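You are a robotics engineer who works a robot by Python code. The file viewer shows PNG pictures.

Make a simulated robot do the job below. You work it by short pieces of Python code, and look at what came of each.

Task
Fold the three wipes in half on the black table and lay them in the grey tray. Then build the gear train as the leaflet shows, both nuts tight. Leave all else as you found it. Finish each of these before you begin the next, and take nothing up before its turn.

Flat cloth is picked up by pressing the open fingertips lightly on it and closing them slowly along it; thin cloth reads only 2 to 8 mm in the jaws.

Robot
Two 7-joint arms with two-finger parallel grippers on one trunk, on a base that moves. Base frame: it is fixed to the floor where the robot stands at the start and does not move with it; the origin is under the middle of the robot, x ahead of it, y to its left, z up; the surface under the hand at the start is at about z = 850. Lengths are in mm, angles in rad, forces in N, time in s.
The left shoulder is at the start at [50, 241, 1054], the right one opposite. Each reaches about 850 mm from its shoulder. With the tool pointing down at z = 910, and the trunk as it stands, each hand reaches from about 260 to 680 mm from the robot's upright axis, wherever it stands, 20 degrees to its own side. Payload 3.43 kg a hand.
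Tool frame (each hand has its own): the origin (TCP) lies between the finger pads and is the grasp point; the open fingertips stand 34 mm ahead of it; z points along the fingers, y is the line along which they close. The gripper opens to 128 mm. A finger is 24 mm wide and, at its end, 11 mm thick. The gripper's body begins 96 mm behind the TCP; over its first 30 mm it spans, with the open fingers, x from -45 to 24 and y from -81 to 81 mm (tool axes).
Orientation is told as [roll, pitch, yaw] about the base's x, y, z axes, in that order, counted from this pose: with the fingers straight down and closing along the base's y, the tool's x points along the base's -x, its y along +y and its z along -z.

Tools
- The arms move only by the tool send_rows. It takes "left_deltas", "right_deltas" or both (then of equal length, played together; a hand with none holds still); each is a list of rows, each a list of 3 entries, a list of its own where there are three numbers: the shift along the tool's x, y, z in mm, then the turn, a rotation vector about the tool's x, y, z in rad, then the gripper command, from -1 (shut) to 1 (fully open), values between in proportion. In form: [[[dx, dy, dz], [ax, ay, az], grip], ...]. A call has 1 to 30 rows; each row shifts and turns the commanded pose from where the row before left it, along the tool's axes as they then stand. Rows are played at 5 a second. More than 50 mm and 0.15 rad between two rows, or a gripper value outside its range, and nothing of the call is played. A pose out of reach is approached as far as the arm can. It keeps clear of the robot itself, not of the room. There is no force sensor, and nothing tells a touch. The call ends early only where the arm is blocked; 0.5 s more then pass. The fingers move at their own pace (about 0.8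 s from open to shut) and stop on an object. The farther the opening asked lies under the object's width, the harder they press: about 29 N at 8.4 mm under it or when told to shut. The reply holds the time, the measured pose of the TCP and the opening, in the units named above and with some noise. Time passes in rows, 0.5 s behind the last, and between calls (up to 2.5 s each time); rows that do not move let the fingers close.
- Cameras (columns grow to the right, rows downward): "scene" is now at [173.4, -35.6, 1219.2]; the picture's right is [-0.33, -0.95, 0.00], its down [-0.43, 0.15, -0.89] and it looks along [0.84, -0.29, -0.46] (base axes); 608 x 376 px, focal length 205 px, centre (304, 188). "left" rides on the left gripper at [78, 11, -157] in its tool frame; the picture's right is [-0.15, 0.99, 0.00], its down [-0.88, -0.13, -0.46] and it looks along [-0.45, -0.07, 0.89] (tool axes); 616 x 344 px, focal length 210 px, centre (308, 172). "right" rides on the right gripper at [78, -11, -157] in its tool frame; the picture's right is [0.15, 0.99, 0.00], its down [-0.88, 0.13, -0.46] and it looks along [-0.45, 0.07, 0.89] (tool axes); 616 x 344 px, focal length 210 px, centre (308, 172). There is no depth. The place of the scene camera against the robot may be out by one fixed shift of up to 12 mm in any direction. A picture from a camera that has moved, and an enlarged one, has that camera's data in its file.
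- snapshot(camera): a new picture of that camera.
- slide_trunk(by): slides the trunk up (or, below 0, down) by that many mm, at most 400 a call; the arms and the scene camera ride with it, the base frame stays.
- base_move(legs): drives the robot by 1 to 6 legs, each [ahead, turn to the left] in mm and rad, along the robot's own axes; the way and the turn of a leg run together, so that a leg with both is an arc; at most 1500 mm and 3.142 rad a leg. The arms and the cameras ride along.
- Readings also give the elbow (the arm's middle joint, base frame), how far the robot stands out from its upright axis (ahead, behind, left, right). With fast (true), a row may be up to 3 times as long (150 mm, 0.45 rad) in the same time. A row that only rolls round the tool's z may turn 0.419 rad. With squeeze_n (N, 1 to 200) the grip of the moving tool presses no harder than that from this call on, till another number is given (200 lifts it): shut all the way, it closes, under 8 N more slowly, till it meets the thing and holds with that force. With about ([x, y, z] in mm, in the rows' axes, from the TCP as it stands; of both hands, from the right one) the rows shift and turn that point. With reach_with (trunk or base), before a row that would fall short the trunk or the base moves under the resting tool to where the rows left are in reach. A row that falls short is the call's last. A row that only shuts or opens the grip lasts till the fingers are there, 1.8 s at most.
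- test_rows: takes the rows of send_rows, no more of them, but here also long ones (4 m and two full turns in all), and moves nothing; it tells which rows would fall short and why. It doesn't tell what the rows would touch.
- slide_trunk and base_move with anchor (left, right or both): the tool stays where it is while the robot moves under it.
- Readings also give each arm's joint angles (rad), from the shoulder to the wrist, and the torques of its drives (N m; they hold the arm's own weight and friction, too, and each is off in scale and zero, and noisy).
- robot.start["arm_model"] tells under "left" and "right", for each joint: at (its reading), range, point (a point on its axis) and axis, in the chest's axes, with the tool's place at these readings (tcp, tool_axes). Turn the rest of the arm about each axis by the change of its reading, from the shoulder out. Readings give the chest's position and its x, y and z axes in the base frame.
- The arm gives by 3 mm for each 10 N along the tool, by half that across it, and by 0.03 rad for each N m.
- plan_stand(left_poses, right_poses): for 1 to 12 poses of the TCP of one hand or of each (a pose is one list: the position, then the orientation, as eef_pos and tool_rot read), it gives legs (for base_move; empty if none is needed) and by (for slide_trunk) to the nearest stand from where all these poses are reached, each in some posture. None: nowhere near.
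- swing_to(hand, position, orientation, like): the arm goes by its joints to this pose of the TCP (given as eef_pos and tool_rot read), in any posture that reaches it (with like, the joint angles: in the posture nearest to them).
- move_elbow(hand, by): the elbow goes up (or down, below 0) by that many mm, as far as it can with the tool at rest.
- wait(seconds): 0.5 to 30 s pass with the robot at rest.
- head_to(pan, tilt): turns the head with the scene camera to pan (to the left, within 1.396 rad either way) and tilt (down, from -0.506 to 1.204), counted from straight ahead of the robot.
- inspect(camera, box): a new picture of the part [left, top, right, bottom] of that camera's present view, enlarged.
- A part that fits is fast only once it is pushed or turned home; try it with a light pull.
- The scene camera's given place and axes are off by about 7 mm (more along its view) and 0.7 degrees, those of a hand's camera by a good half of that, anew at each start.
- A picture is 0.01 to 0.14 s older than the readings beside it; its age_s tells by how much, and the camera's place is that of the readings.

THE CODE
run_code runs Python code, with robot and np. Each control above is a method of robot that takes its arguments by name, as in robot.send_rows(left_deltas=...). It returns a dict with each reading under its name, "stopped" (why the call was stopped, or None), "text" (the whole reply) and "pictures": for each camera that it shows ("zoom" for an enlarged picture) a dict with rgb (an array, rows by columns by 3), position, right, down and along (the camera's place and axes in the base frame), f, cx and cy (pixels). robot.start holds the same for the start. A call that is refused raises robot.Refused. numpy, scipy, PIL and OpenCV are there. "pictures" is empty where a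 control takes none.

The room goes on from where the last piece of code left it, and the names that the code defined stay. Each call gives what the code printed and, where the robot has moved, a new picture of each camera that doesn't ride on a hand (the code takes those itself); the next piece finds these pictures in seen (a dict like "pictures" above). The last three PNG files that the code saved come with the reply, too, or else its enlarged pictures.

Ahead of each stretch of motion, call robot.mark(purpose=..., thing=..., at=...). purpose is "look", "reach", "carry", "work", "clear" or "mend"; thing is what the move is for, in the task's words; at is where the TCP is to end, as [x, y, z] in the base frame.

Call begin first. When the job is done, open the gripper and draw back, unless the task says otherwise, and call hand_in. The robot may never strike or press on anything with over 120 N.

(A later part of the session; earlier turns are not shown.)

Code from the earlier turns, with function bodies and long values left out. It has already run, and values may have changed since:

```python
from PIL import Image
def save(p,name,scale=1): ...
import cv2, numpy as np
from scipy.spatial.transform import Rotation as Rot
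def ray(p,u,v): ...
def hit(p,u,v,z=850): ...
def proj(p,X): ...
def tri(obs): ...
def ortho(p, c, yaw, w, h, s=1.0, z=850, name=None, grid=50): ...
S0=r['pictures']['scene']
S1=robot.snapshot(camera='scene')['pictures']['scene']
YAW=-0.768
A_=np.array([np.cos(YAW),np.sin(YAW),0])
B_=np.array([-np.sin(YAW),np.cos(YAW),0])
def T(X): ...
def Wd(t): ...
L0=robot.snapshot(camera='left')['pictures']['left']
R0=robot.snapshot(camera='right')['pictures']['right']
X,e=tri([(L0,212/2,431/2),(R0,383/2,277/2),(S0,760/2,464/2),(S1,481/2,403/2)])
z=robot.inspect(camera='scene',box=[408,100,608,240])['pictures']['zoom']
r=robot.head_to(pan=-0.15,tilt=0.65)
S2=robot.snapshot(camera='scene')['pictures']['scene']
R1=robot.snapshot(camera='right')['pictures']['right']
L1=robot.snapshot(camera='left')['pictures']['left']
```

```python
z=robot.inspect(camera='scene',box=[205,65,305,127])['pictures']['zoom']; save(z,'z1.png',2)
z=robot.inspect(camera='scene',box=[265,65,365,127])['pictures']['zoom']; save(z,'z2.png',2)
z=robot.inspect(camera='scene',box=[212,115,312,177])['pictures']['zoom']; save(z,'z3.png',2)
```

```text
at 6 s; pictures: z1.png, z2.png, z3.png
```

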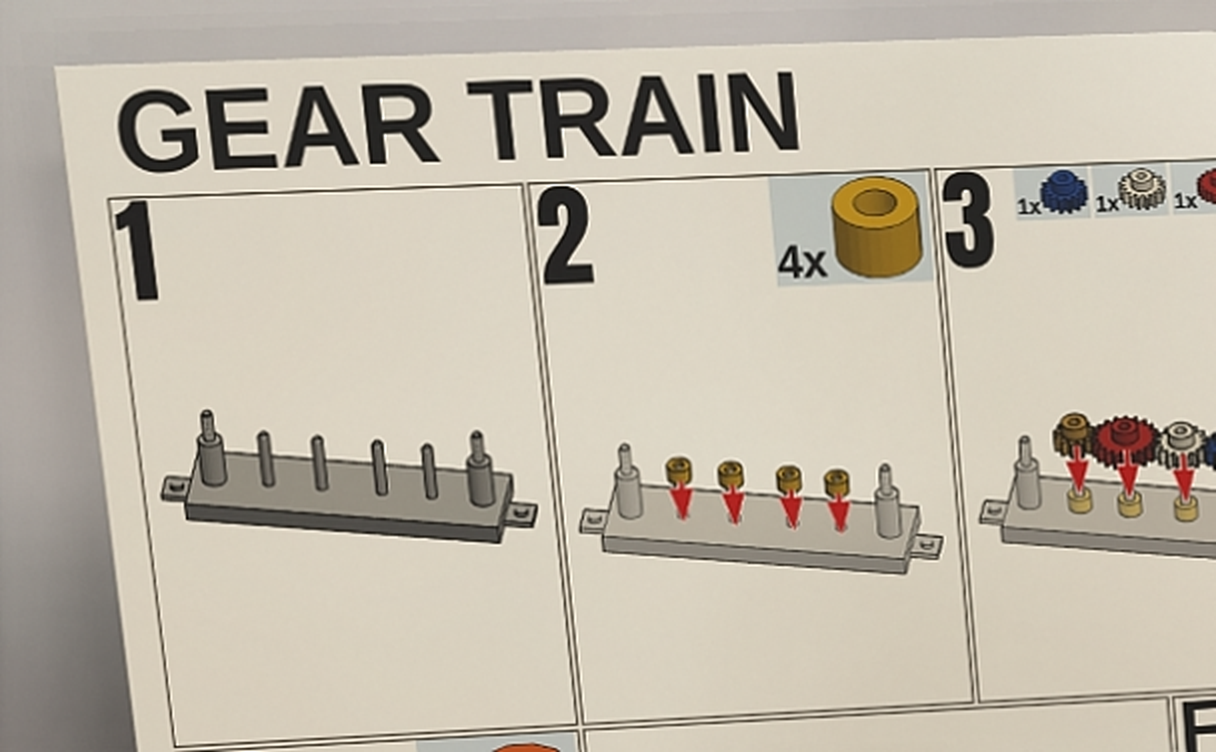

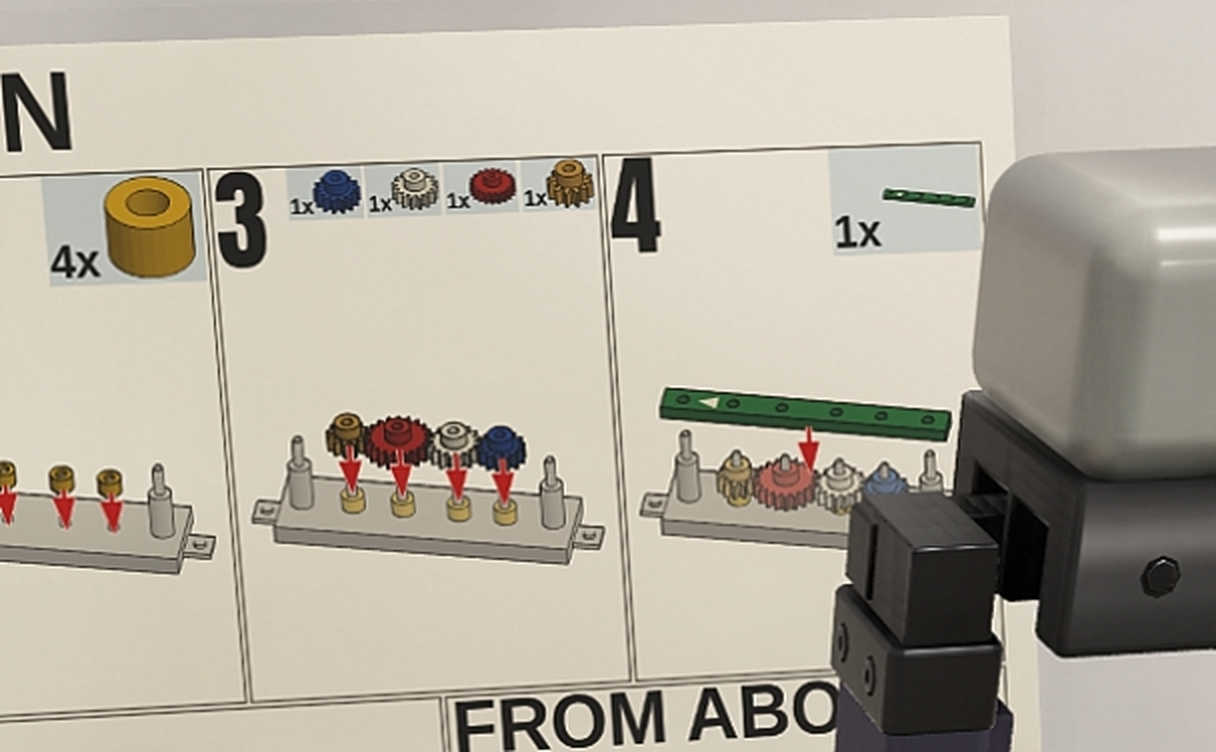

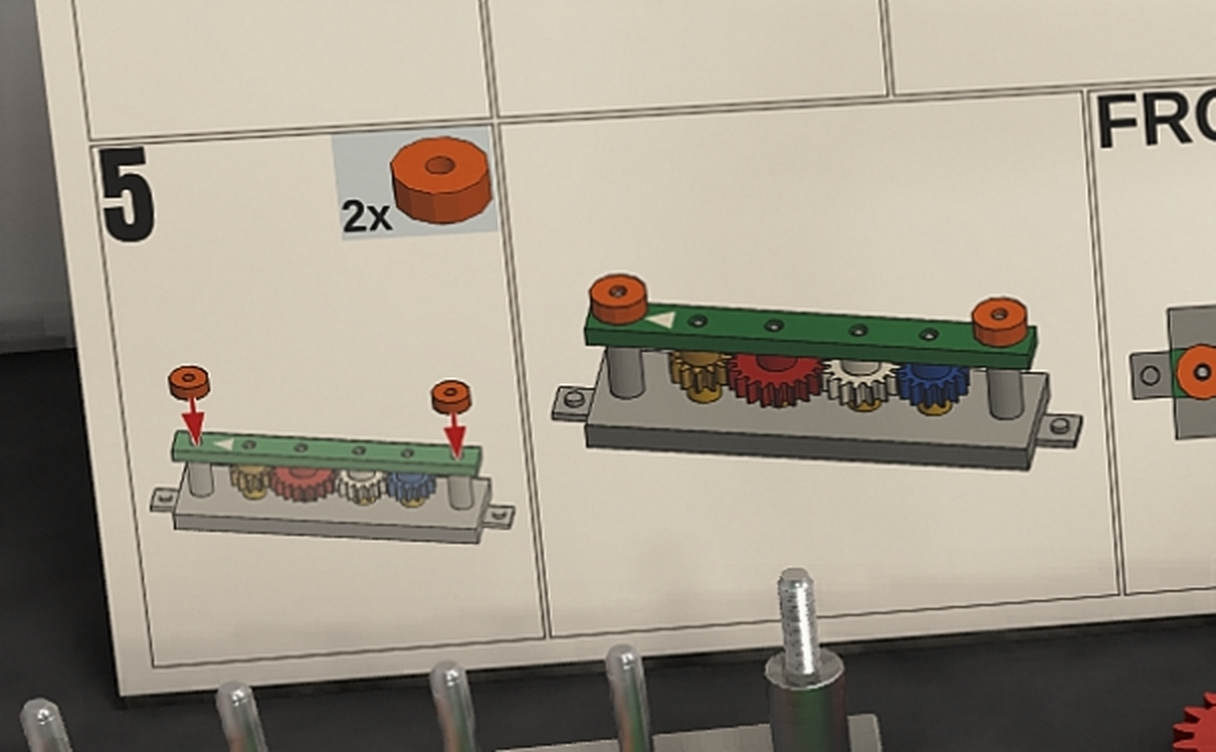

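```python
from scipy.optimize import least_squares
for p,n in [(S0,'scene'),(S1,'scene'),(S2,'scene'),(L0,'left'),(L1,'left'),(R0,'right'),(R1,'right')]: p['cam']=n
CAL={n:np.zeros(6) for n in('scene','left','right')}
def fix(p,cal=None):
    c=(cal or CAL)[p['cam']]
    Rm=np.stack([p['right'],p['down'],p['along']],1)
    q=dict(p); q['position']=np.array(p['position'])+Rm@c[:3]
    R2=Rm@Rot.from_rotvec(c[3:]).as_matrix()
    q['right'],q['down'],q['along']=R2.T
    return q
obs={
 'g_nl':[(S0,749,641),(S1,499,554),(S2,502,635),(L0,245,251),(L1,501,190),(R1,1062,27)],
 'g_nr':[(S2,808,585),(L1,238,232)],
 'g_fl':[(S0,781,469),(S1,500,395),(S2,517,414),(L0,187,424),(L1,557,421),(R0,351,254),(R1,878,388)],
 'g_fr':[(S0,1022,530),(S1,666,374),(S2,707,394),(R1,586,352)],
 'o_nl':[(S0,491,537),(S1,148,631),(S2,90,711),(L0,504,392),(L1,824,131),(R0,840,331)],
 'o_nr':[(S0,717,633),(S1,470,565),(S2,467,649),(L0,273,263),(L1,528,179),(R0,661,25),(R1,1106,24)],
 'o_fl':[(S1,286,424),(S2,277,441),(R1,1173,419)],
 'o_fr':[(S0,760,464),(S1,481,402),(S2,494,420),(L0,212,431),(L1,580,415),(R0,382,277),(R1,907,385)],
 'w_nl':[(S0,329,470),(L1,1194,64)],
 'w_nr':[(S0,470,531),(S1,106,645),(S2,41,726),(L0,526,400),(L1,856,120),(R0,859,349)],
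 'w_fl':[(S0,464,389),(L1,1079,353)],
 'w_fr':[(S0,581,420),(S2,252,448)],
}
names=list(obs)
def res(x):
    cal={n:x[6*i:6*i+6] for i,n in enumerate(('scene','left','right'))}
    z=x[18];out=[]
    for i,n in enumerate(names):
        X=np.array([x[19+2*i],x[20+2*i],z])
        for p,u,v in obs[n]:
            out+=list((proj(fix(p,cal),X)-[u/2,v/2])/0.5)
    for n,(sp,sr) in dict(scene=(7,.012),left=(3,.006),right=(3,.006)).items():
        out+=list(cal[n][:3]/sp)+list(cal[n][3:]/sr)
    return np.array(out)
x0=np.r_[np.zeros(18),850,np.concatenate([hit(obs[n][0][0],obs[n][0][1]/2,obs[n][0][2]/2)[:2] for n in names])]
sol=least_squares(res,x0,x_scale='jac');x=sol.x
cov=np.linalg.inv(sol.jac.T@sol.jac)
print('rms',np.sqrt(np.mean(sol.fun**2))*0.5,'z',x[18],np.sqrt(cov[18,18]))
for i,n in enumerate(('scene','left','right')): print(n,x[6*i:6*i+3],np.degrees(x[6*i+3:6*i+6])); CAL[n]=x[6*i:6*i+6].copy()
for i,n in enumerate(names): print(n,T([x[19+2*i],x[20+2*i],x[18]]))
def orthoT(p,a,b,w,h,s=1.0,z=852,name=None,grid=50):
    im=ortho(fix(p),Wd([a,b,0]),YAW,w,h,s,z).copy()
    if grid:
        H,W=im.shape[:2]
        for bb in np.arange(np.ceil((b-w/2)/grid)*grid,b+w/2,grid):
            u=int(round(W/2-(bb-b)*s)); cv2.line(im,(u,0),(u,8),(0,255,255),1); cv2.putText(im,str(int(bb)),(u-14,20),0,0.38,(0,255,255),1)
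            for aa in np.arange(np.ceil((a-h/2)/grid)*grid,a+h/2,grid):
                v=int(round(H/2-(aa-a)*s)); cv2.drawMarker(im,(u,v),(0,255,255),cv2.MARKER_CROSS,5,1)
        for aa in np.arange(np.ceil((a-h/2)/grid)*grid,a+h/2,grid):
            v=int(round(H/2-(aa-a)*s)); cv2.putText(im,str(int(aa)),(0,v+4),0,0.38,(0,255,255),1)
    if name: Image.fromarray(im).save(name)
    return im
orthoT(S2,650,100,1200,700,1.1,name='o0.png');orthoT(L1,650,100,1200,700,1.1,name='o1.png');orthoT(R1,650,100,1200,700,1.1,name='o2.png');
```

```text
rms 0.5080096337519445 z 857.8128479958051 1.9471554391204153
scene [11.65  7.56 -6.95] [ 0.64 -0.28  0.71]
left [ 2.28  3.36 -4.09] [-0.32 -0.87  0.29]
right [-2.1   4.21 -0.88] [ 0.2  -0.37  0.74]
g_nl [381.9   65.88 857.81]
g_nr [ 377.99 -182.27  857.81]
g_fl [634.26  59.04 857.81]
g_fr [ 630.74 -190.34  857.81]
o_nl [381.03 339.64 857.81]
o_nr [377.21  91.08 857.81]
o_fl [635.68 334.91 857.81]
o_fr [629.75  84.85 857.81]
w_nl [380.92 612.72 857.81]
w_nr [376.89 364.81 857.81]
w_fl [634.29 610.26 857.81]
w_fr [629.46 359.45 857.81]
at 6 s; pictures: o0.png, o1.png, o2.png
```

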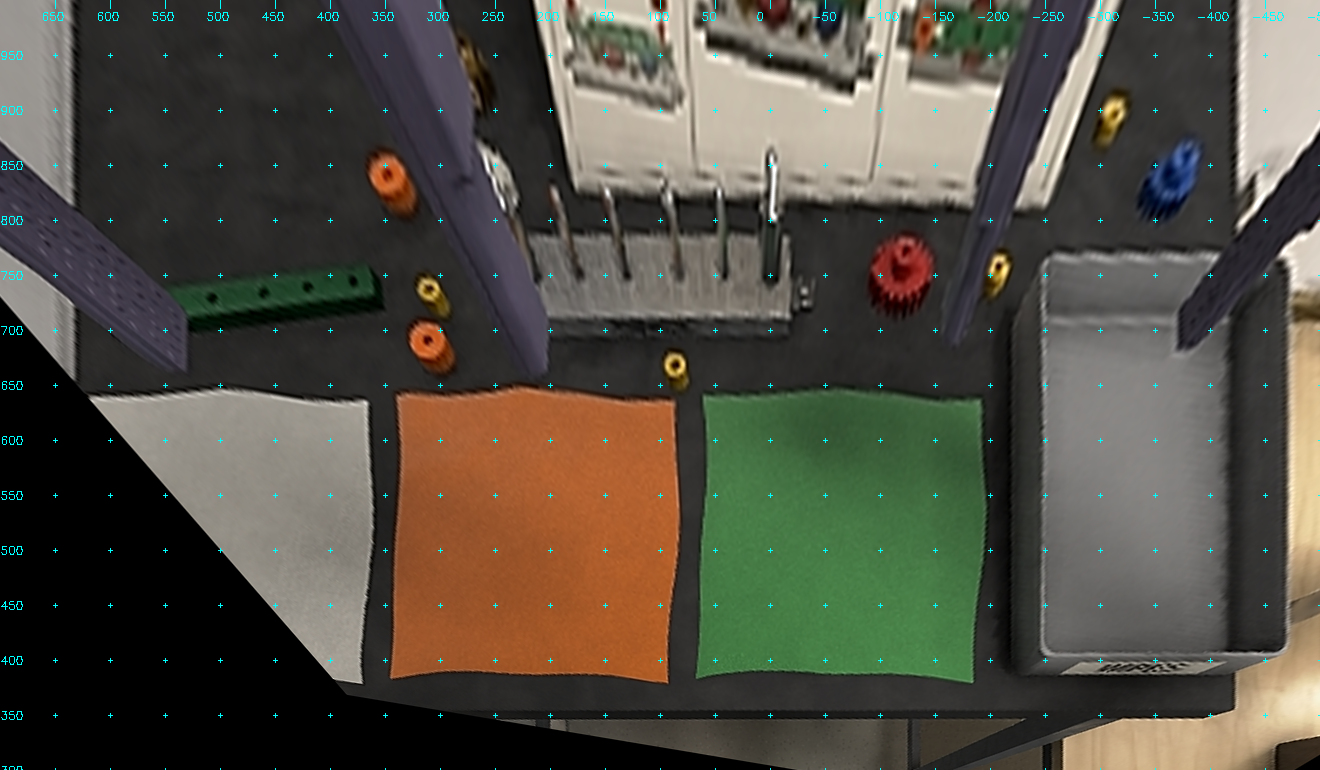

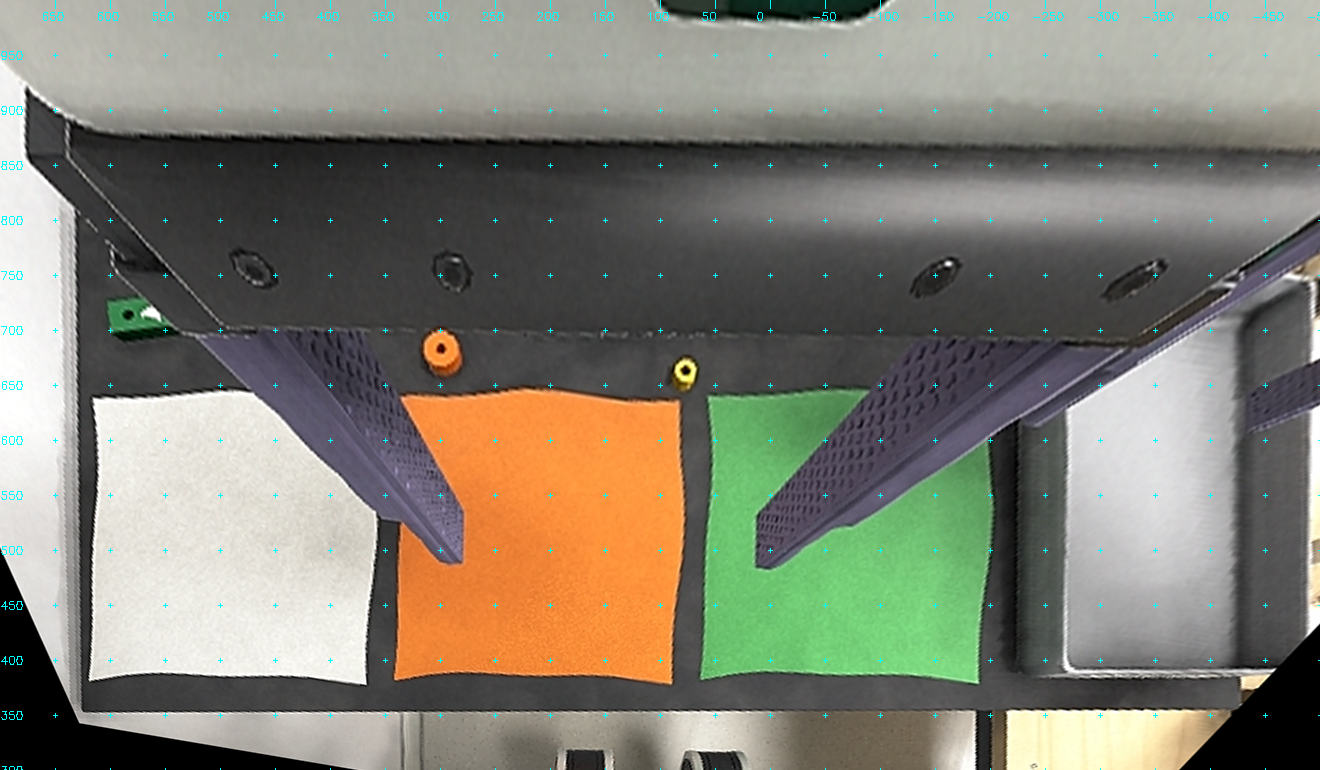

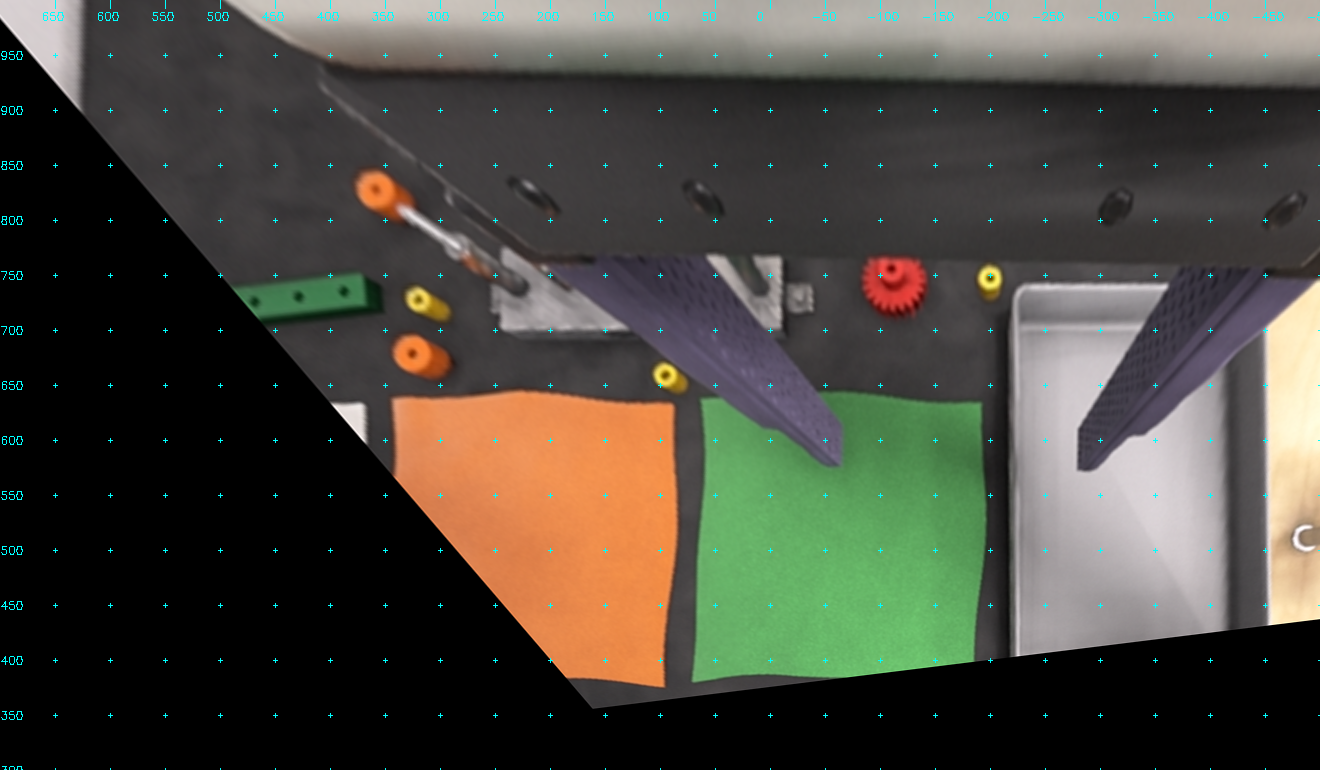

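```python
z=robot.inspect(camera='left',box=[230,50,430,162])['pictures']['zoom']; save(z,'z1.png',2)
z=robot.inspect(camera='scene',box=[240,260,440,376])['pictures']['zoom']; save(z,'z2.png',2)
AM=robot.start['arm_model']
R00=np.diag([-1.,1,-1])
def rpy2R(r): return Rot.from_euler('xyz',r).as_matrix()@R00
def R2rpy(R): return Rot.from_matrix(R@R00).as_euler('xyz')
def fk(h,q):
    m=AM[h];R=np.eye(3);t=np.zeros(3);pts=[];axs=[]
    for i in range(7):
        p=np.array(m['point'][i]);a=np.array(m['axis'][i]);a=a/np.linalg.norm(a)
        pts.append(R@p+t);axs.append(R@a)
        Ri=Rot.from_rotvec(a*(q[i]-m['at'][i])).as_matrix()
        t=R@(p-Ri@p)+t;R=R@Ri
    return R@np.array(m['tcp'])+t,R@np.array(m['tool_axes']).T,np.array(pts),np.array(axs)
for h in('left','right'):
    p,R,pts,ax=fk(h,r[h+'_joint angles']);print(p,np.linalg.norm(np.diff(pts,axis=0),axis=1),np.linalg.norm(pts[3]-pts[1]),np.linalg.norm(pts[5]-pts[3]))
t=robot.test_rows(right_deltas=[[[0,50,100],[0,0,0],1]])
print(t)
print(r.keys())
```

```text
[348.08 134.41  27.03] [ 64.4   92.99 217.9   98.1  204.02  55.  ] 310.6211356154858 300.7234270219189
[ 465.33 -203.32  -52.9 ] [ 64.4   93.02 217.92  98.13 203.94  55.  ] 310.6633734232595 300.6698336588131
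{'stopped': None, 'text': 'every row is in reach', 'every row is in reach': '', 'pictures': {}}
dict_keys(['stopped', 'text', 'time_s', 'left_eef_pos', 'left_tool_rot', 'left_gripper_width', 'left_joint angles', 'left_joint torques', 'left_elbow', 'right_eef_pos', 'right_tool_rot', 'right_gripper_width', 'right_joint angles', 'right_joint torques', 'right_elbow', 'trunk travel left (down, up)', 'robot x, y, heading', 'stands out', 'chest position', 'chest axes', 'head pan, tilt', 'pictures'])
at 6 s; pictures: scene, z1.png, z2.png
```

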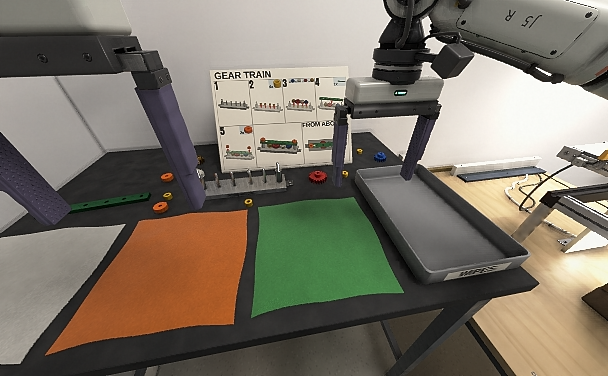

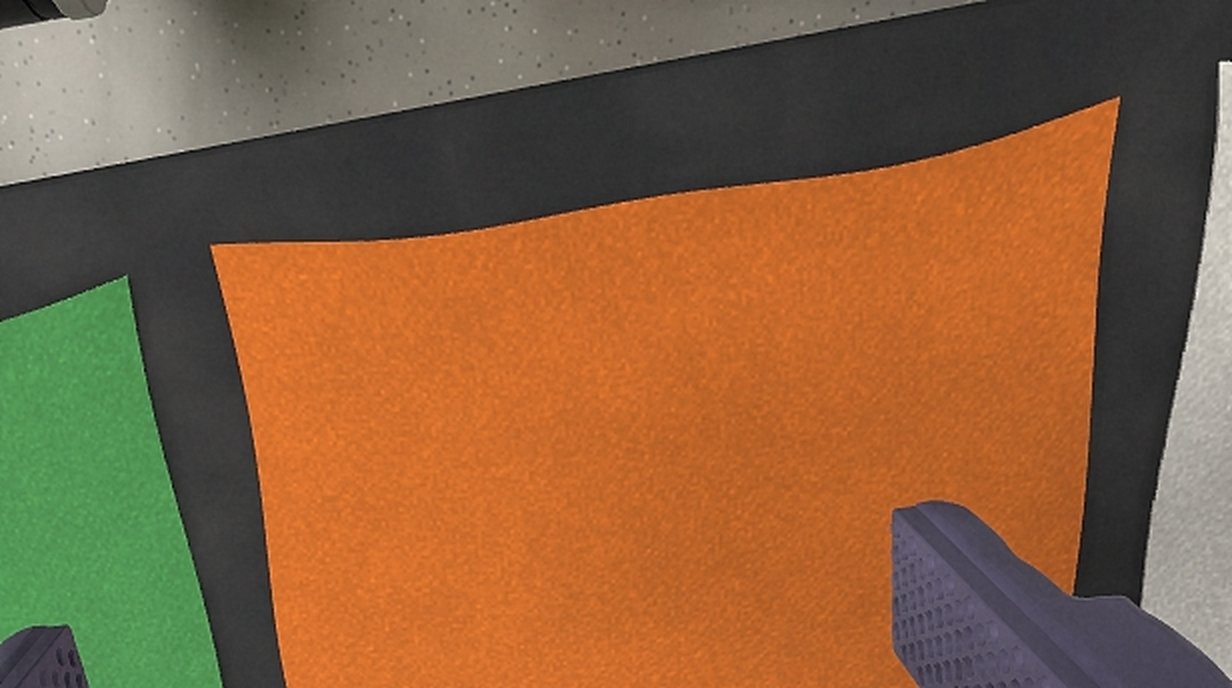

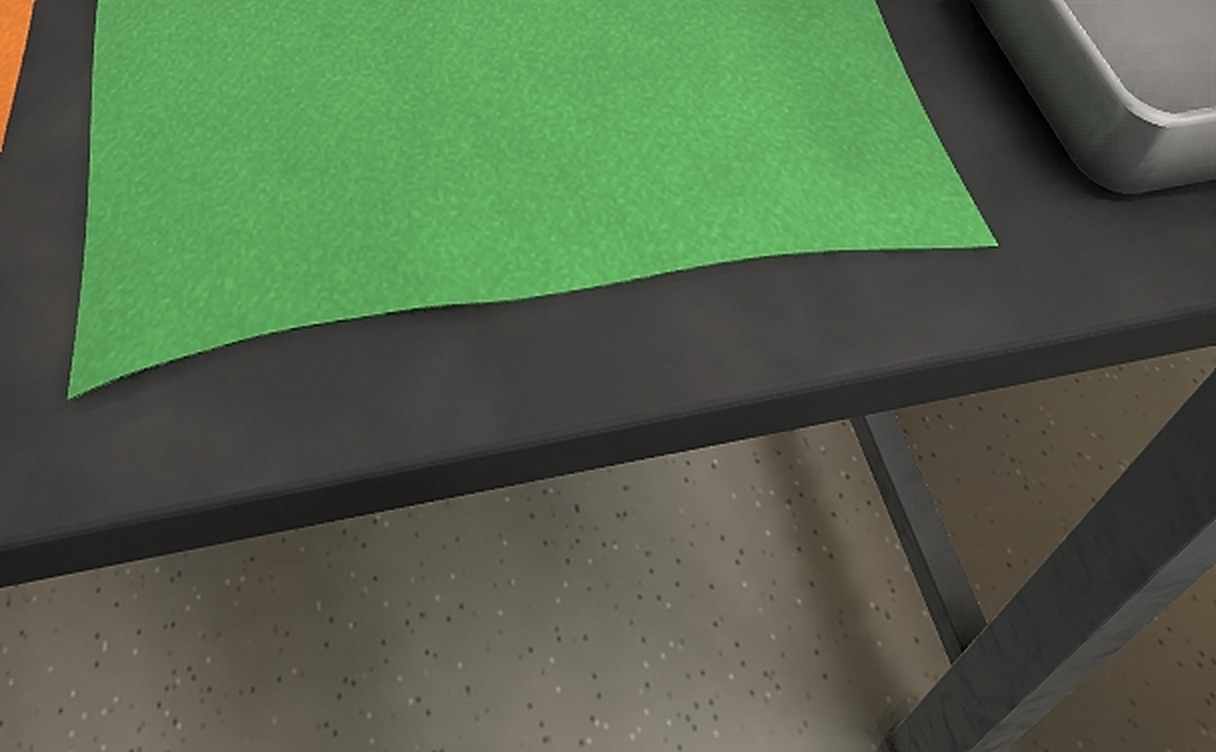

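```python
from scipy.interpolate import PchipInterpolator
RT=Rot.from_euler('z',YAW).as_matrix()   # table -> base
# pose vector: a,b,z,psi,ta,tb,width (table frame; tilt rotvec about a and b)
def P2R(v): return RT@Rot.from_rotvec([v[4],v[5],0]).as_matrix()@Rot.from_euler('z',v[3]).as_matrix()@R00
def R2P(R,near=0):
    M=RT.T@R@R00; zc=M[:,2]; ax=np.cross([0,0,1],zc); n=np.linalg.norm(ax)
    tv=ax/n*np.arctan2(n,zc[2]) if n>1e-9 else np.zeros(3)
    N=Rot.from_rotvec(-tv).as_matrix()@M; psi=np.arctan2(N[1,0],N[0,0])
    psi+=2*np.pi*np.round((near-psi)/(2*np.pi))
    return psi,tv[0],tv[1]
LAST=r
def meas(h,rd=None):
    rd=rd or LAST
    near=CMD[h][3] if h in CMD else 0
    return np.r_[T(rd[h+'_eef_pos']),R2P(rpy2R(rd[h+'_tool_rot']),near),rd[h+'_gripper_width']]
CMD={}
for h in('left','right'): CMD[h]=meas(h); CMD[h][6]=128
def torows(v0,path):
    rows=[];p=Wd(v0[:3]);R=P2R(v0)
    for v in path:
        p2=Wd(v[:3]);R2=P2R(v)
        rows.append([(R.T@(p2-p)).tolist(),Rot.from_matrix(R.T@R2).as_rotvec().tolist(),float(np.clip(v[6]/64-1,-1,1))])
        p,R=p2,R2
    return rows
def spline(v0,wps,ns,ease=True):
    pts=np.array([v0]+[np.array(w,float) for w in wps]);t=np.r_[0,np.cumsum(ns)]
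    from scipy.interpolate import CubicHermiteSpline
    if len(pts)>2: d=PchipInterpolator(t,pts).derivative()(t)
    else: d=np.tile((pts[1]-pts[0])/t[1],(2,1))
    if ease:
        d[0]=0.5*(pts[1]-pts[0])/ns[0]; d[-1]=0.2*(pts[-1]-pts[-2])/ns[-1]
    return CubicHermiteSpline(t,pts,d)(np.arange(1,t[-1]+1))
def chk(rows): return max(np.linalg.norm(x[0]) for x in rows),max(np.linalg.norm(x[1]) for x in rows)
def show(hs=('left','right')):
    for h in hs: print(h,'meas',meas(h).round(3),'d',(meas(h)-CMD[h])[:3].round(2),'elb',T(LAST[h+'_elbow']).round(0),'q',np.array(LAST[h+'_joint angles']),'tq',np.array(LAST[h+'_joint torques']))
def test(**paths):
    kw={h+'_deltas':torows(CMD[h],p) for h,p in paths.items()}
    n=len(next(iter(kw.values())))
    if n>30:
        idx=np.unique(np.round(np.linspace(0,n-1,30)).astype(int))
        kw2={h+'_deltas':torows(CMD[h],np.array(p)[idx]) for h,p in paths.items()}
    else: kw2=kw
    print({k:np.round(chk(v),3) for k,v in kw.items()},n,robot.test_rows(**kw2)['text'])
def play(quiet=False,opts={},**paths):
    global LAST
    n=len(next(iter(paths.values())))
    for h,p in paths.items():
        m=chk(torows(CMD[h],p)); assert m[0]<=50 and m[1]<=opts.get('_w',0.15),(h,m)
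    o={k:v for k,v in opts.items() if k[0]!='_'}
    for i in range(0,n,30):
        kw={h+'_deltas':torows(CMD[h],p[i:i+30]) for h,p in paths.items()}
        LAST=robot.send_rows(**kw,**o)
        for h,p in paths.items(): CMD[h]=np.array(p[min(i+30,n)-1],float)
        if LAST['stopped']:
            print('STOPPED',LAST['text']); raise RuntimeError('stopped')
    if not quiet: print('t',LAST['time_s'],'chest',T(LAST['chest position'])); show(paths.keys())
    return LAST
def go(ns,opts={},quiet=False,dry=False,ease=True,**w):
    paths={h:spline(CMD[h],v,ns,ease) for h,v in w.items()}
    return test(**paths) if dry else play(quiet,opts,**paths)
PICS=[]
def snap(c,name=None,scale=2):
    p=robot.snapshot(camera=c)['pictures'][c];p['cam']=c;PICS.append(p)
    if name: save(p,name,scale)
    return p
def zoom(c,box,name=None,scale=2):
    p=robot.inspect(camera=c,box=[int(round(x)) for x in box])['pictures']['zoom'];p['cam']=c
    if name: save(p,name,scale)
    return p
H=np.pi/2
for pl,pr in [(-H,-H),(H,-H),(H,H)]:
    print(pl,pr)
    go([8,4,3,5,4,4],dry=True,
      left=[[480,100,1000,pl*.7,0,0,70],[510,41,920,pl,0,0,50],[510,41,885,pl,0,0,50],[550,41,1025,pl,0,0,0],[490,41,950,pl,0,-.3,0],[430,41,890,pl,0,-.5,0]],
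      right=[[520,-170,970,pr*.7,0,0,70],[510,-169,920,pr,0,0,50],[510,-169,885,pr,0,0,50],[550,-169,1025,pr,0,0,0],[490,-169,950,pr,0,-.3,0],[430,-169,890,pr,0,-.5,0]])
print(P2R([0,0,0,0,0,-.5,0])[:,2]@A_)
```

```text
-1.5707963267948966 -1.5707963267948966
{'left_deltas': array([43.1 ,  0.16]), 'right_deltas': array([43.1 ,  0.16])} 28 right hand would fall short: row 27, 28 (row 27: joint 4 at its end (1 is at the shoulder); short by 9.0 mm and 0.017 rad; the last pose is in reach with the trunk moved by -100.0 mm; with reach_with the robot looks for a place from which the rows are in reach)
1.5707963267948966 -1.5707963267948966
{'left_deltas': array([43.1 ,  0.16]), 'right_deltas': array([43.1 ,  0.16])} 28 left hand would fall short: row 27, 28 (row 27: joint 1, 7 at its end (1 is at the shoulder); short by 8.0 mm and 0.017 rad; another posture of the arm reaches the last pose; with reach_with the robot looks for a place from which the rows are in reach)
right hand would fall short: row 27, 28 (row 27: joint 4 at its end (1 is at the shoulder); short by 9.0 mm and 0.017 rad; the last pose is in reach with the trunk moved by -100.0 mm; with reach_with the robot looks for a place from which the rows are in reach)
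1.5707963267948966 1.5707963267948966
{'left_deltas': array([43.1 ,  0.16]), 'right_deltas': array([43.1 ,  0.16])} 28 left hand would fall short: row 27, 28 (row 27: joint 1, 7 at its end (1 is at the shoulder); short by 8.0 mm and 0.017 rad; another posture of the arm reaches the last pose; with reach_with the robot looks for a place from which the rows are in reach)
right hand would fall short: row 8, 9, 10, 11, 12, 13, 14, 15, 16, 17, 18, 19, 20, 21, 22, 23, 24, 25, 26, 27, 28 (row 8: joint 6, 7 at its end (1 is at the shoulder); short by 7.0 mm and 0.157 rad; the last pose is in reach with the trunk moved by -100.0 mm; with reach_with the robot looks for a place from which the rows are in reach)
0.47942553860420295
at 6 s; pictures: scene
```

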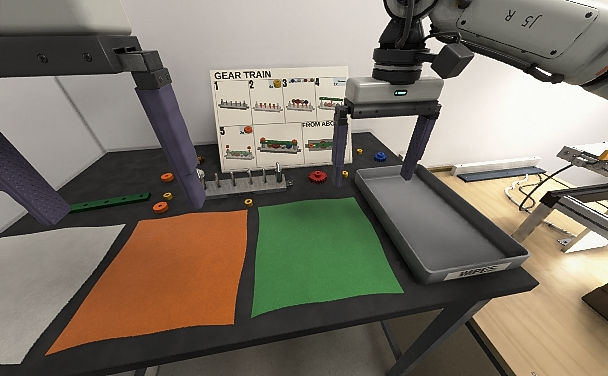

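```python
robot.mark(purpose='reach',thing='green wipe',at=Wd([510,-169,885]).tolist())
go([9,4],left=[[490,70,975,-H*.8,0,0,65],[510,41,915,-H,0,0,50]],
      right=[[518,-170,945,-H*.8,0,0,65],[510,-169,915,-H,0,0,50]])
L2=snap('left','l.png');R2=snap('right','r.png')
```

```text
Traceback (most recent call last):
  File "code10", line 3, in <module>
    go([9,4],left=[[490,70,975,-H*.8,0,0,65],[510,41,915,-H,0,0,50]],
    ~~^^^^^^^^^^^^^^^^^^^^^^^^^^^^^^^^^^^^^^^^^^^^^^^^^^^^^^^^^^^^^^^
  File "code9", line 61, in go
    return test(**paths) if dry else play(quiet,opts,**paths)
                                     ~~~~^^^^^^^^^^^^^^^^^^^^
  File "code9", line 49, in play
    m=chk(torows(CMD[h],p)); assert m[0]<=50 and m[1]<=opts.get('_w',0.15),(h,m)
                                    ^^^^^^^^^^^^^^^^^^^^^^^^^^^^^^^^^^^^^^
AssertionError: ('left', (np.float64(21.78851003917064), np.float64(0.16635255586161496)))
at 6 s; pictures: none, as the robot has not moved
```

```python
def go(ns,opts={},quiet=False,dry=False,ease=True,**w):
    ns=list(ns)
    for it in range(60):
        paths={h:spline(CMD[h],v,ns,ease) for h,v in w.items()}
        bad=set()
        edges=np.cumsum(ns)
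        for h,p in paths.items():
            for i,row in enumerate(torows(CMD[h],p)):
                if np.linalg.norm(row[0])>48 or np.linalg.norm(row[1])>0.147: bad.add(int(np.searchsorted(edges,i+1)))
        if not bad: break
        for k in bad: ns[k]+=1
    return test(**paths) if dry else play(quiet,opts,**paths)
robot.mark(purpose='reach',thing='green wipe',at=Wd([510,-169,885]).tolist())
go([9,4],left=[[490,70,975,-H*.8,0,0,65],[510,41,915,-H,0,0,50]],
      right=[[518,-170,945,-H*.8,0,0,65],[510,-169,915,-H,0,0,50]])
L2=snap('left','l.png');R2=snap('right','r.png')
```

```text
t 9.7 chest [  77.56   31.54 1053.7 ]
left meas [509.76  40.78 914.9   -1.57   0.    -0.    50.2 ] d [-0.24 -0.22 -0.1 ] elb [ 429.  328. 1118.] q [ 1.78  0.25 -1.52  1.59  1.77 -1.67 -0.21] tq [13.4  -0.01  6.06  0.05 -0.1   0.05 -0.02]
right meas [ 509.65 -169.12  914.8    -1.57   -0.     -0.     55.  ] d [-0.35 -0.12 -0.2 ] elb [ 342. -418. 1133.] q [ 1.93  0.79 -1.72  1.85 -1.3   1.61 -0.53] tq [10.07 -0.57  5.85 -1.61  0.11 -0.25  0.04]
at 10 s; pictures: scene, l.png, r.png
```

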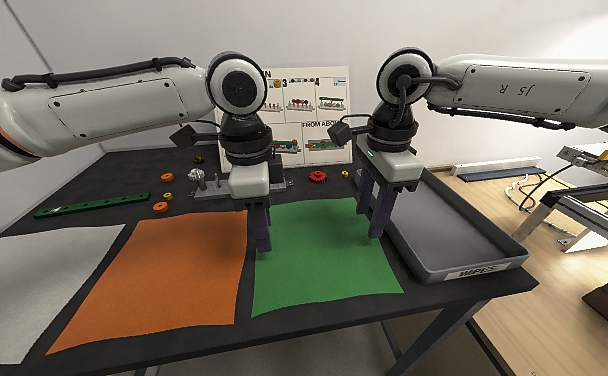

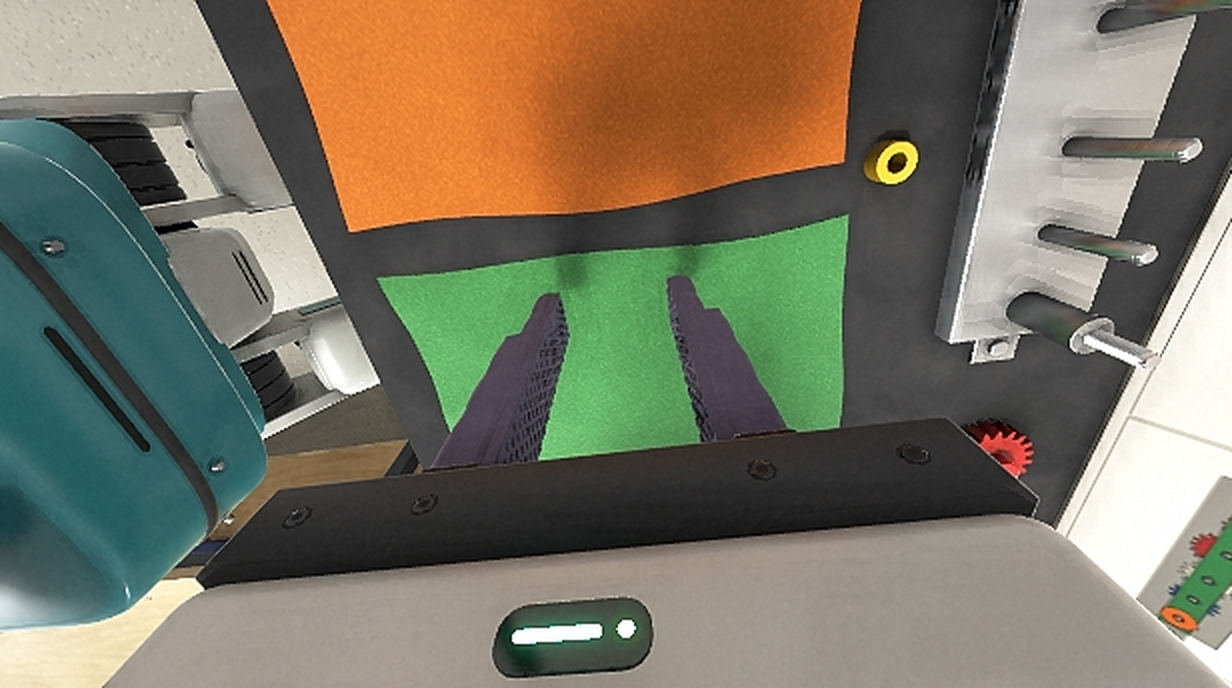

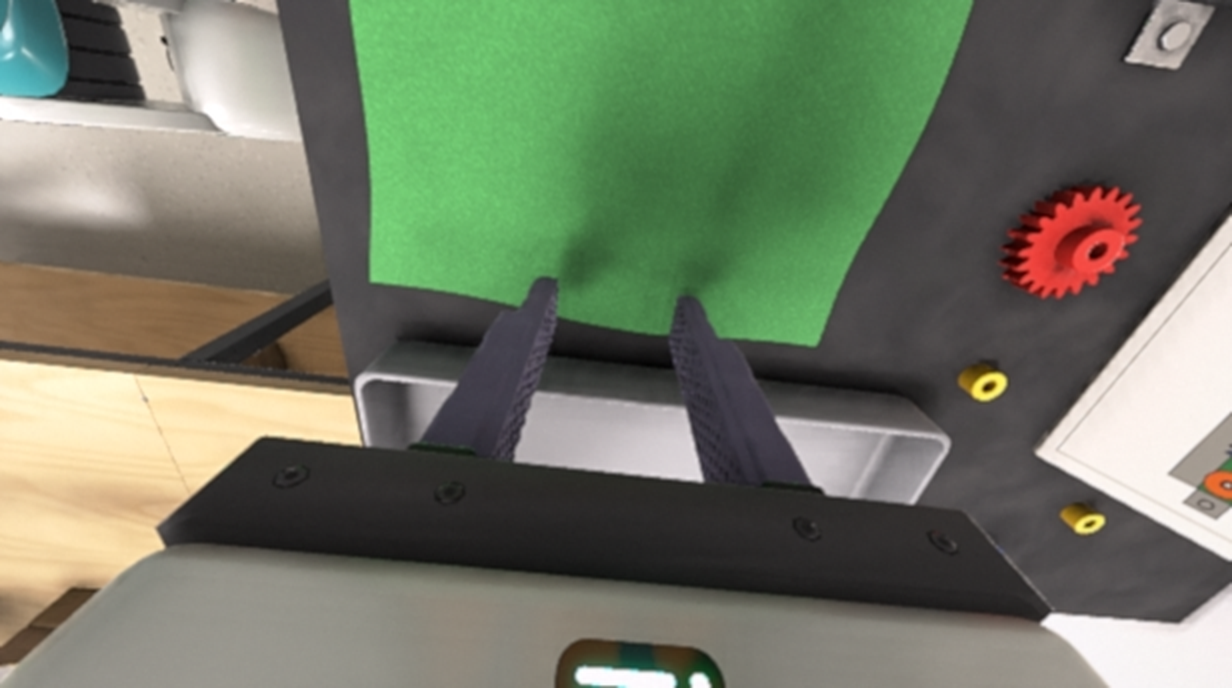

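```python
z=zoom('left',[400,60,500,116],'z1.png');print({k:v for k,v in z.items() if k!='rgb'},{k:v for k,v in L2.items() if k!='rgb'})
obs['g_nl']+=[(L2,377,277)];obs['g_fl']+=[(L2,849,213)];obs['o_nr']+=[(L2,348,233)];obs['o_fr']+=[(L2,845,162)]
obs['g_nr']+=[(R2,370,282)];obs['g_fr']+=[(R2,819,347)]
x0=x.copy()
sol=least_squares(res,x0,x_scale='jac');x=sol.x
cov=np.linalg.inv(sol.jac.T@sol.jac)
print('rms',np.sqrt(np.mean(sol.fun**2))*0.5,'z',x[18],np.sqrt(cov[18,18]))
for i,n in enumerate(('scene','left','right')): print(n,x[6*i:6*i+3],np.degrees(x[6*i+3:6*i+6])); CAL[n]=x[6*i:6*i+6].copy()
for i,n in enumerate(names): print(n,T([x[19+2*i],x[20+2*i],x[18]]))
for h,p in(('left',L2),('right',R2)):
    m=meas(h);R=P2R(m)
    for s in(-1,1):
        print(h,s,2*proj(fix(p),Wd(m[:3])+R@[12,s*m[6]/2,34]),2*proj(p,Wd(m[:3])+R@[12,s*m[6]/2,34]))
z=zoom('left',[250,110,380,183],'z1.png');z=zoom('right',[250,110,380,183],'z2.png')
```

```text
{'position': array([ 455.8, -276.9, 1073.2]), 'right': array([ 0.61, -0.79,  0.  ]), 'down': array([-0.71, -0.54,  0.45]), 'along': array([-0.36, -0.28, -0.89]), 'f': 1290.7, 'cx': -564.3, 'cy': 688.0, 'age_s': 0.027, 'cam': 'left'} {'position': array([ 455.8, -276.9, 1073.2]), 'right': array([ 0.61, -0.79,  0.  ]), 'down': array([-0.71, -0.54,  0.45]), 'along': array([-0.36, -0.28, -0.89]), 'f': 210.1, 'cx': 308.0, 'cy': 172.0, 'age_s': 0.027, 'cam': 'left'}
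rms 0.5072343163786333 z 858.409682849919 1.7650578495537192
scene [12.06  8.19 -7.15] [ 0.61 -0.41  0.66]
left [ 2.96  3.7  -3.93] [-0.06 -0.92  0.17]
right [-0.98  2.5  -0.51] [ 0.14 -0.23  0.68]
g_nl [380.57  66.09 858.41]
g_nr [ 377.17 -182.07  858.41]
g_fl [631.39  60.19 858.41]
g_fr [ 629.18 -188.58  858.41]
o_nl [379.03 339.21 858.41]
o_nr [375.74  91.18 858.41]
o_fl [632.97 335.25 858.41]
o_fr [627.03  85.5  858.41]
w_nl [378.67 611.67 858.41]
w_nr [374.84 364.33 858.41]
w_fl [630.46 608.39 858.41]
w_fr [626.71 359.33 858.41]
left -1 [563.56 285.16] [561.89 291.83]
left 1 [665.14 270.02] [665.62 277.07]
right -1 [565.69 274.39] [562.58 277.74]
right 1 [678.86 289.19] [675.92 293.91]
at 10 s; pictures: z1.png, z2.png
```

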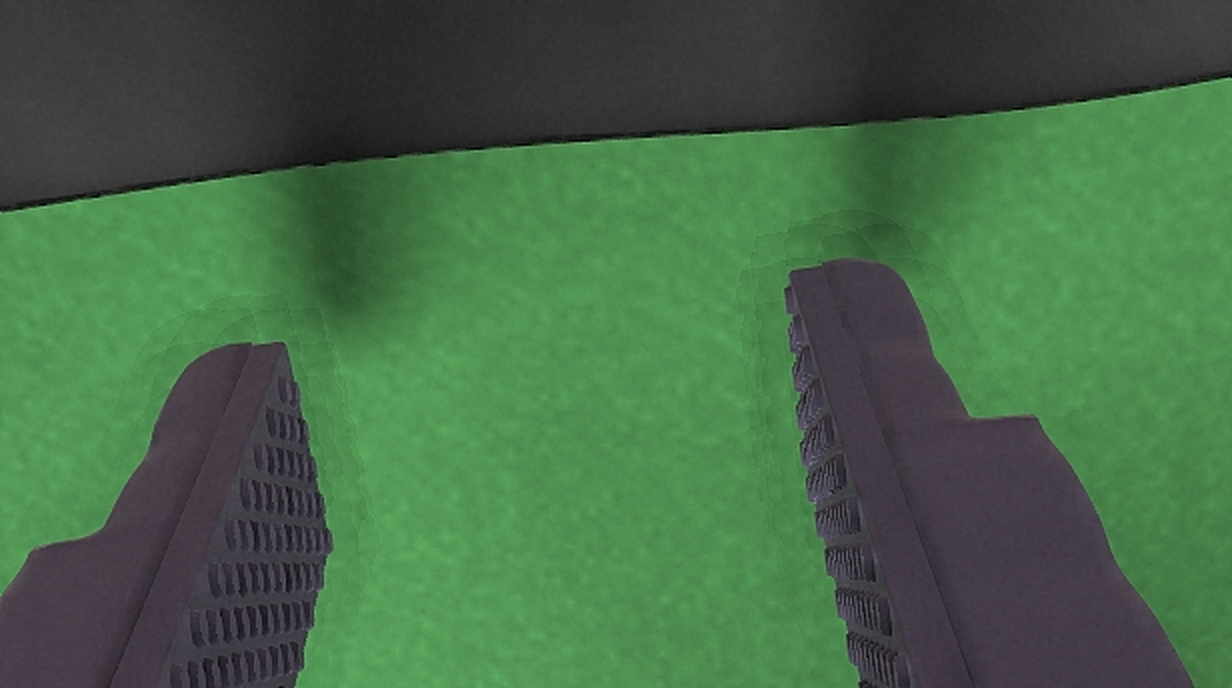

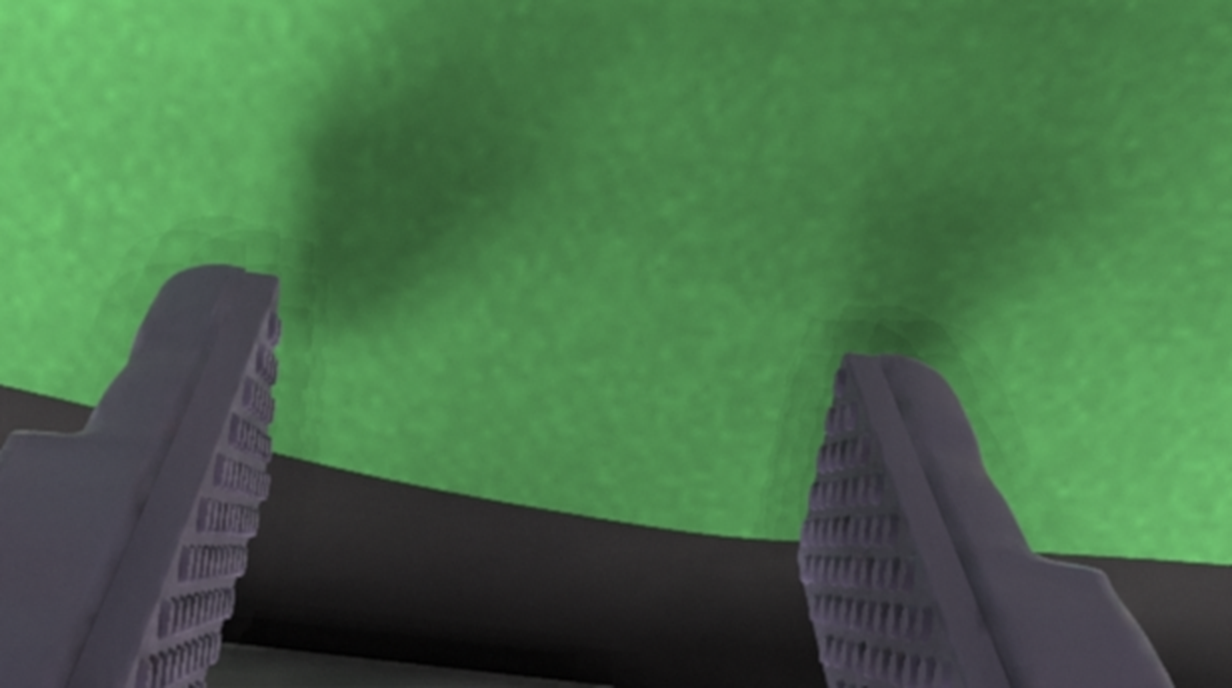

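```python
for p,uv in[(L2,(377,277)),(L2,(849,213)),(R2,(370,282)),(R2,(819,347))]: print(T(hit(fix(p),uv[0]/2,uv[1]/2,854)),T(hit(p,uv[0]/2,uv[1]/2,854)))
def ftool(h,rd=None):
    rd=rd or LAST
    p,R,pts,ax=fk(h,rd[h+'_joint angles'])
    return np.array([np.cross(ax[i],p-pts[i]) for i in range(7)])/1000
go([3],left=[[507,41,894,-H,0,0,52]],right=[[505,-169,894,-H,0,0,52]])
tq0={h:np.array(LAST[h+'_joint torques']) for h in CMD}
for h in CMD: print(ftool(h)[:,2])
for zz in (891.5,889,886.5):
    go([1],left=[[507,41,zz,-H,0,0,52]],right=[[505,-169,zz,-H,0,0,52]],quiet=True)
    dz=[]
    for h in CMD: 
        dz.append(meas(h)[2]-zz); print(zz,h,round(dz[-1],2),np.array(LAST[h+'_joint torques'])-tq0[h],LAST[h+'_gripper_width'])
    if max(dz)>0.7: break
z=zoom('left',[250,110,380,183],'z1.png');z=zoom('right',[250,110,380,183],'z2.png')
```

```text
[377.77  65.15 854.  ] [382.9   67.07 854.  ]
[633.15  59.66 854.  ] [632.03  63.4  854.  ]
[ 374.42 -184.42  854.  ] [ 376.59 -183.95  854.  ]
[ 632.19 -190.52  854.  ] [ 632.83 -186.67  854.  ]
t 11.2 chest [  77.56   31.54 1054.  ]
left meas [506.36  40.55 894.1   -1.57  -0.01  -0.    51.  ] d [-0.64 -0.45  0.1 ] elb [ 429.  331. 1110.] q [ 1.75  0.27 -1.55  1.63  1.75 -1.62 -0.19] tq [12.88  0.71  6.12  0.01 -0.09  0.05 -0.01]
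right meas [ 505.19 -168.83  893.8    -1.57   -0.     -0.     51.2 ] d [ 0.2   0.17 -0.2 ] elb [ 341. -421. 1128.] q [ 1.92  0.8  -1.76  1.89 -1.33  1.56 -0.51] tq [10.12 -1.19  5.45 -1.59  0.21 -0.15  0.02]
[ 0.38  0.04  0.32 -0.05 -0.    0.   -0.  ]
[ 0.38  0.01  0.3  -0.07 -0.    0.   -0.  ]
891.5 left 0.0 [ 0.16 -1.05 -0.06  0.04 -0.03  0.02  0.02] 51.0
891.5 right 0.1 [ 0.13  0.96  0.32  0.24 -0.07 -0.04 -0.01] 51.2
889 left 0.3 [ 0.22 -0.02  0.03  0.45  0.01  0.04  0.  ] 51.0
889 right 0.1 [-0.37  0.96  0.11  0.46 -0.13 -0.12  0.01] 51.2
886.5 left 0.4 [-0.03 -0.21 -0.16  0.24 -0.05  0.1   0.  ] 51.0
886.5 right 0.1 [-0.04  0.85  0.19  0.35 -0.12 -0.11 -0.02] 51.2
at 13 s; pictures: scene, z1.png, z2.png
```

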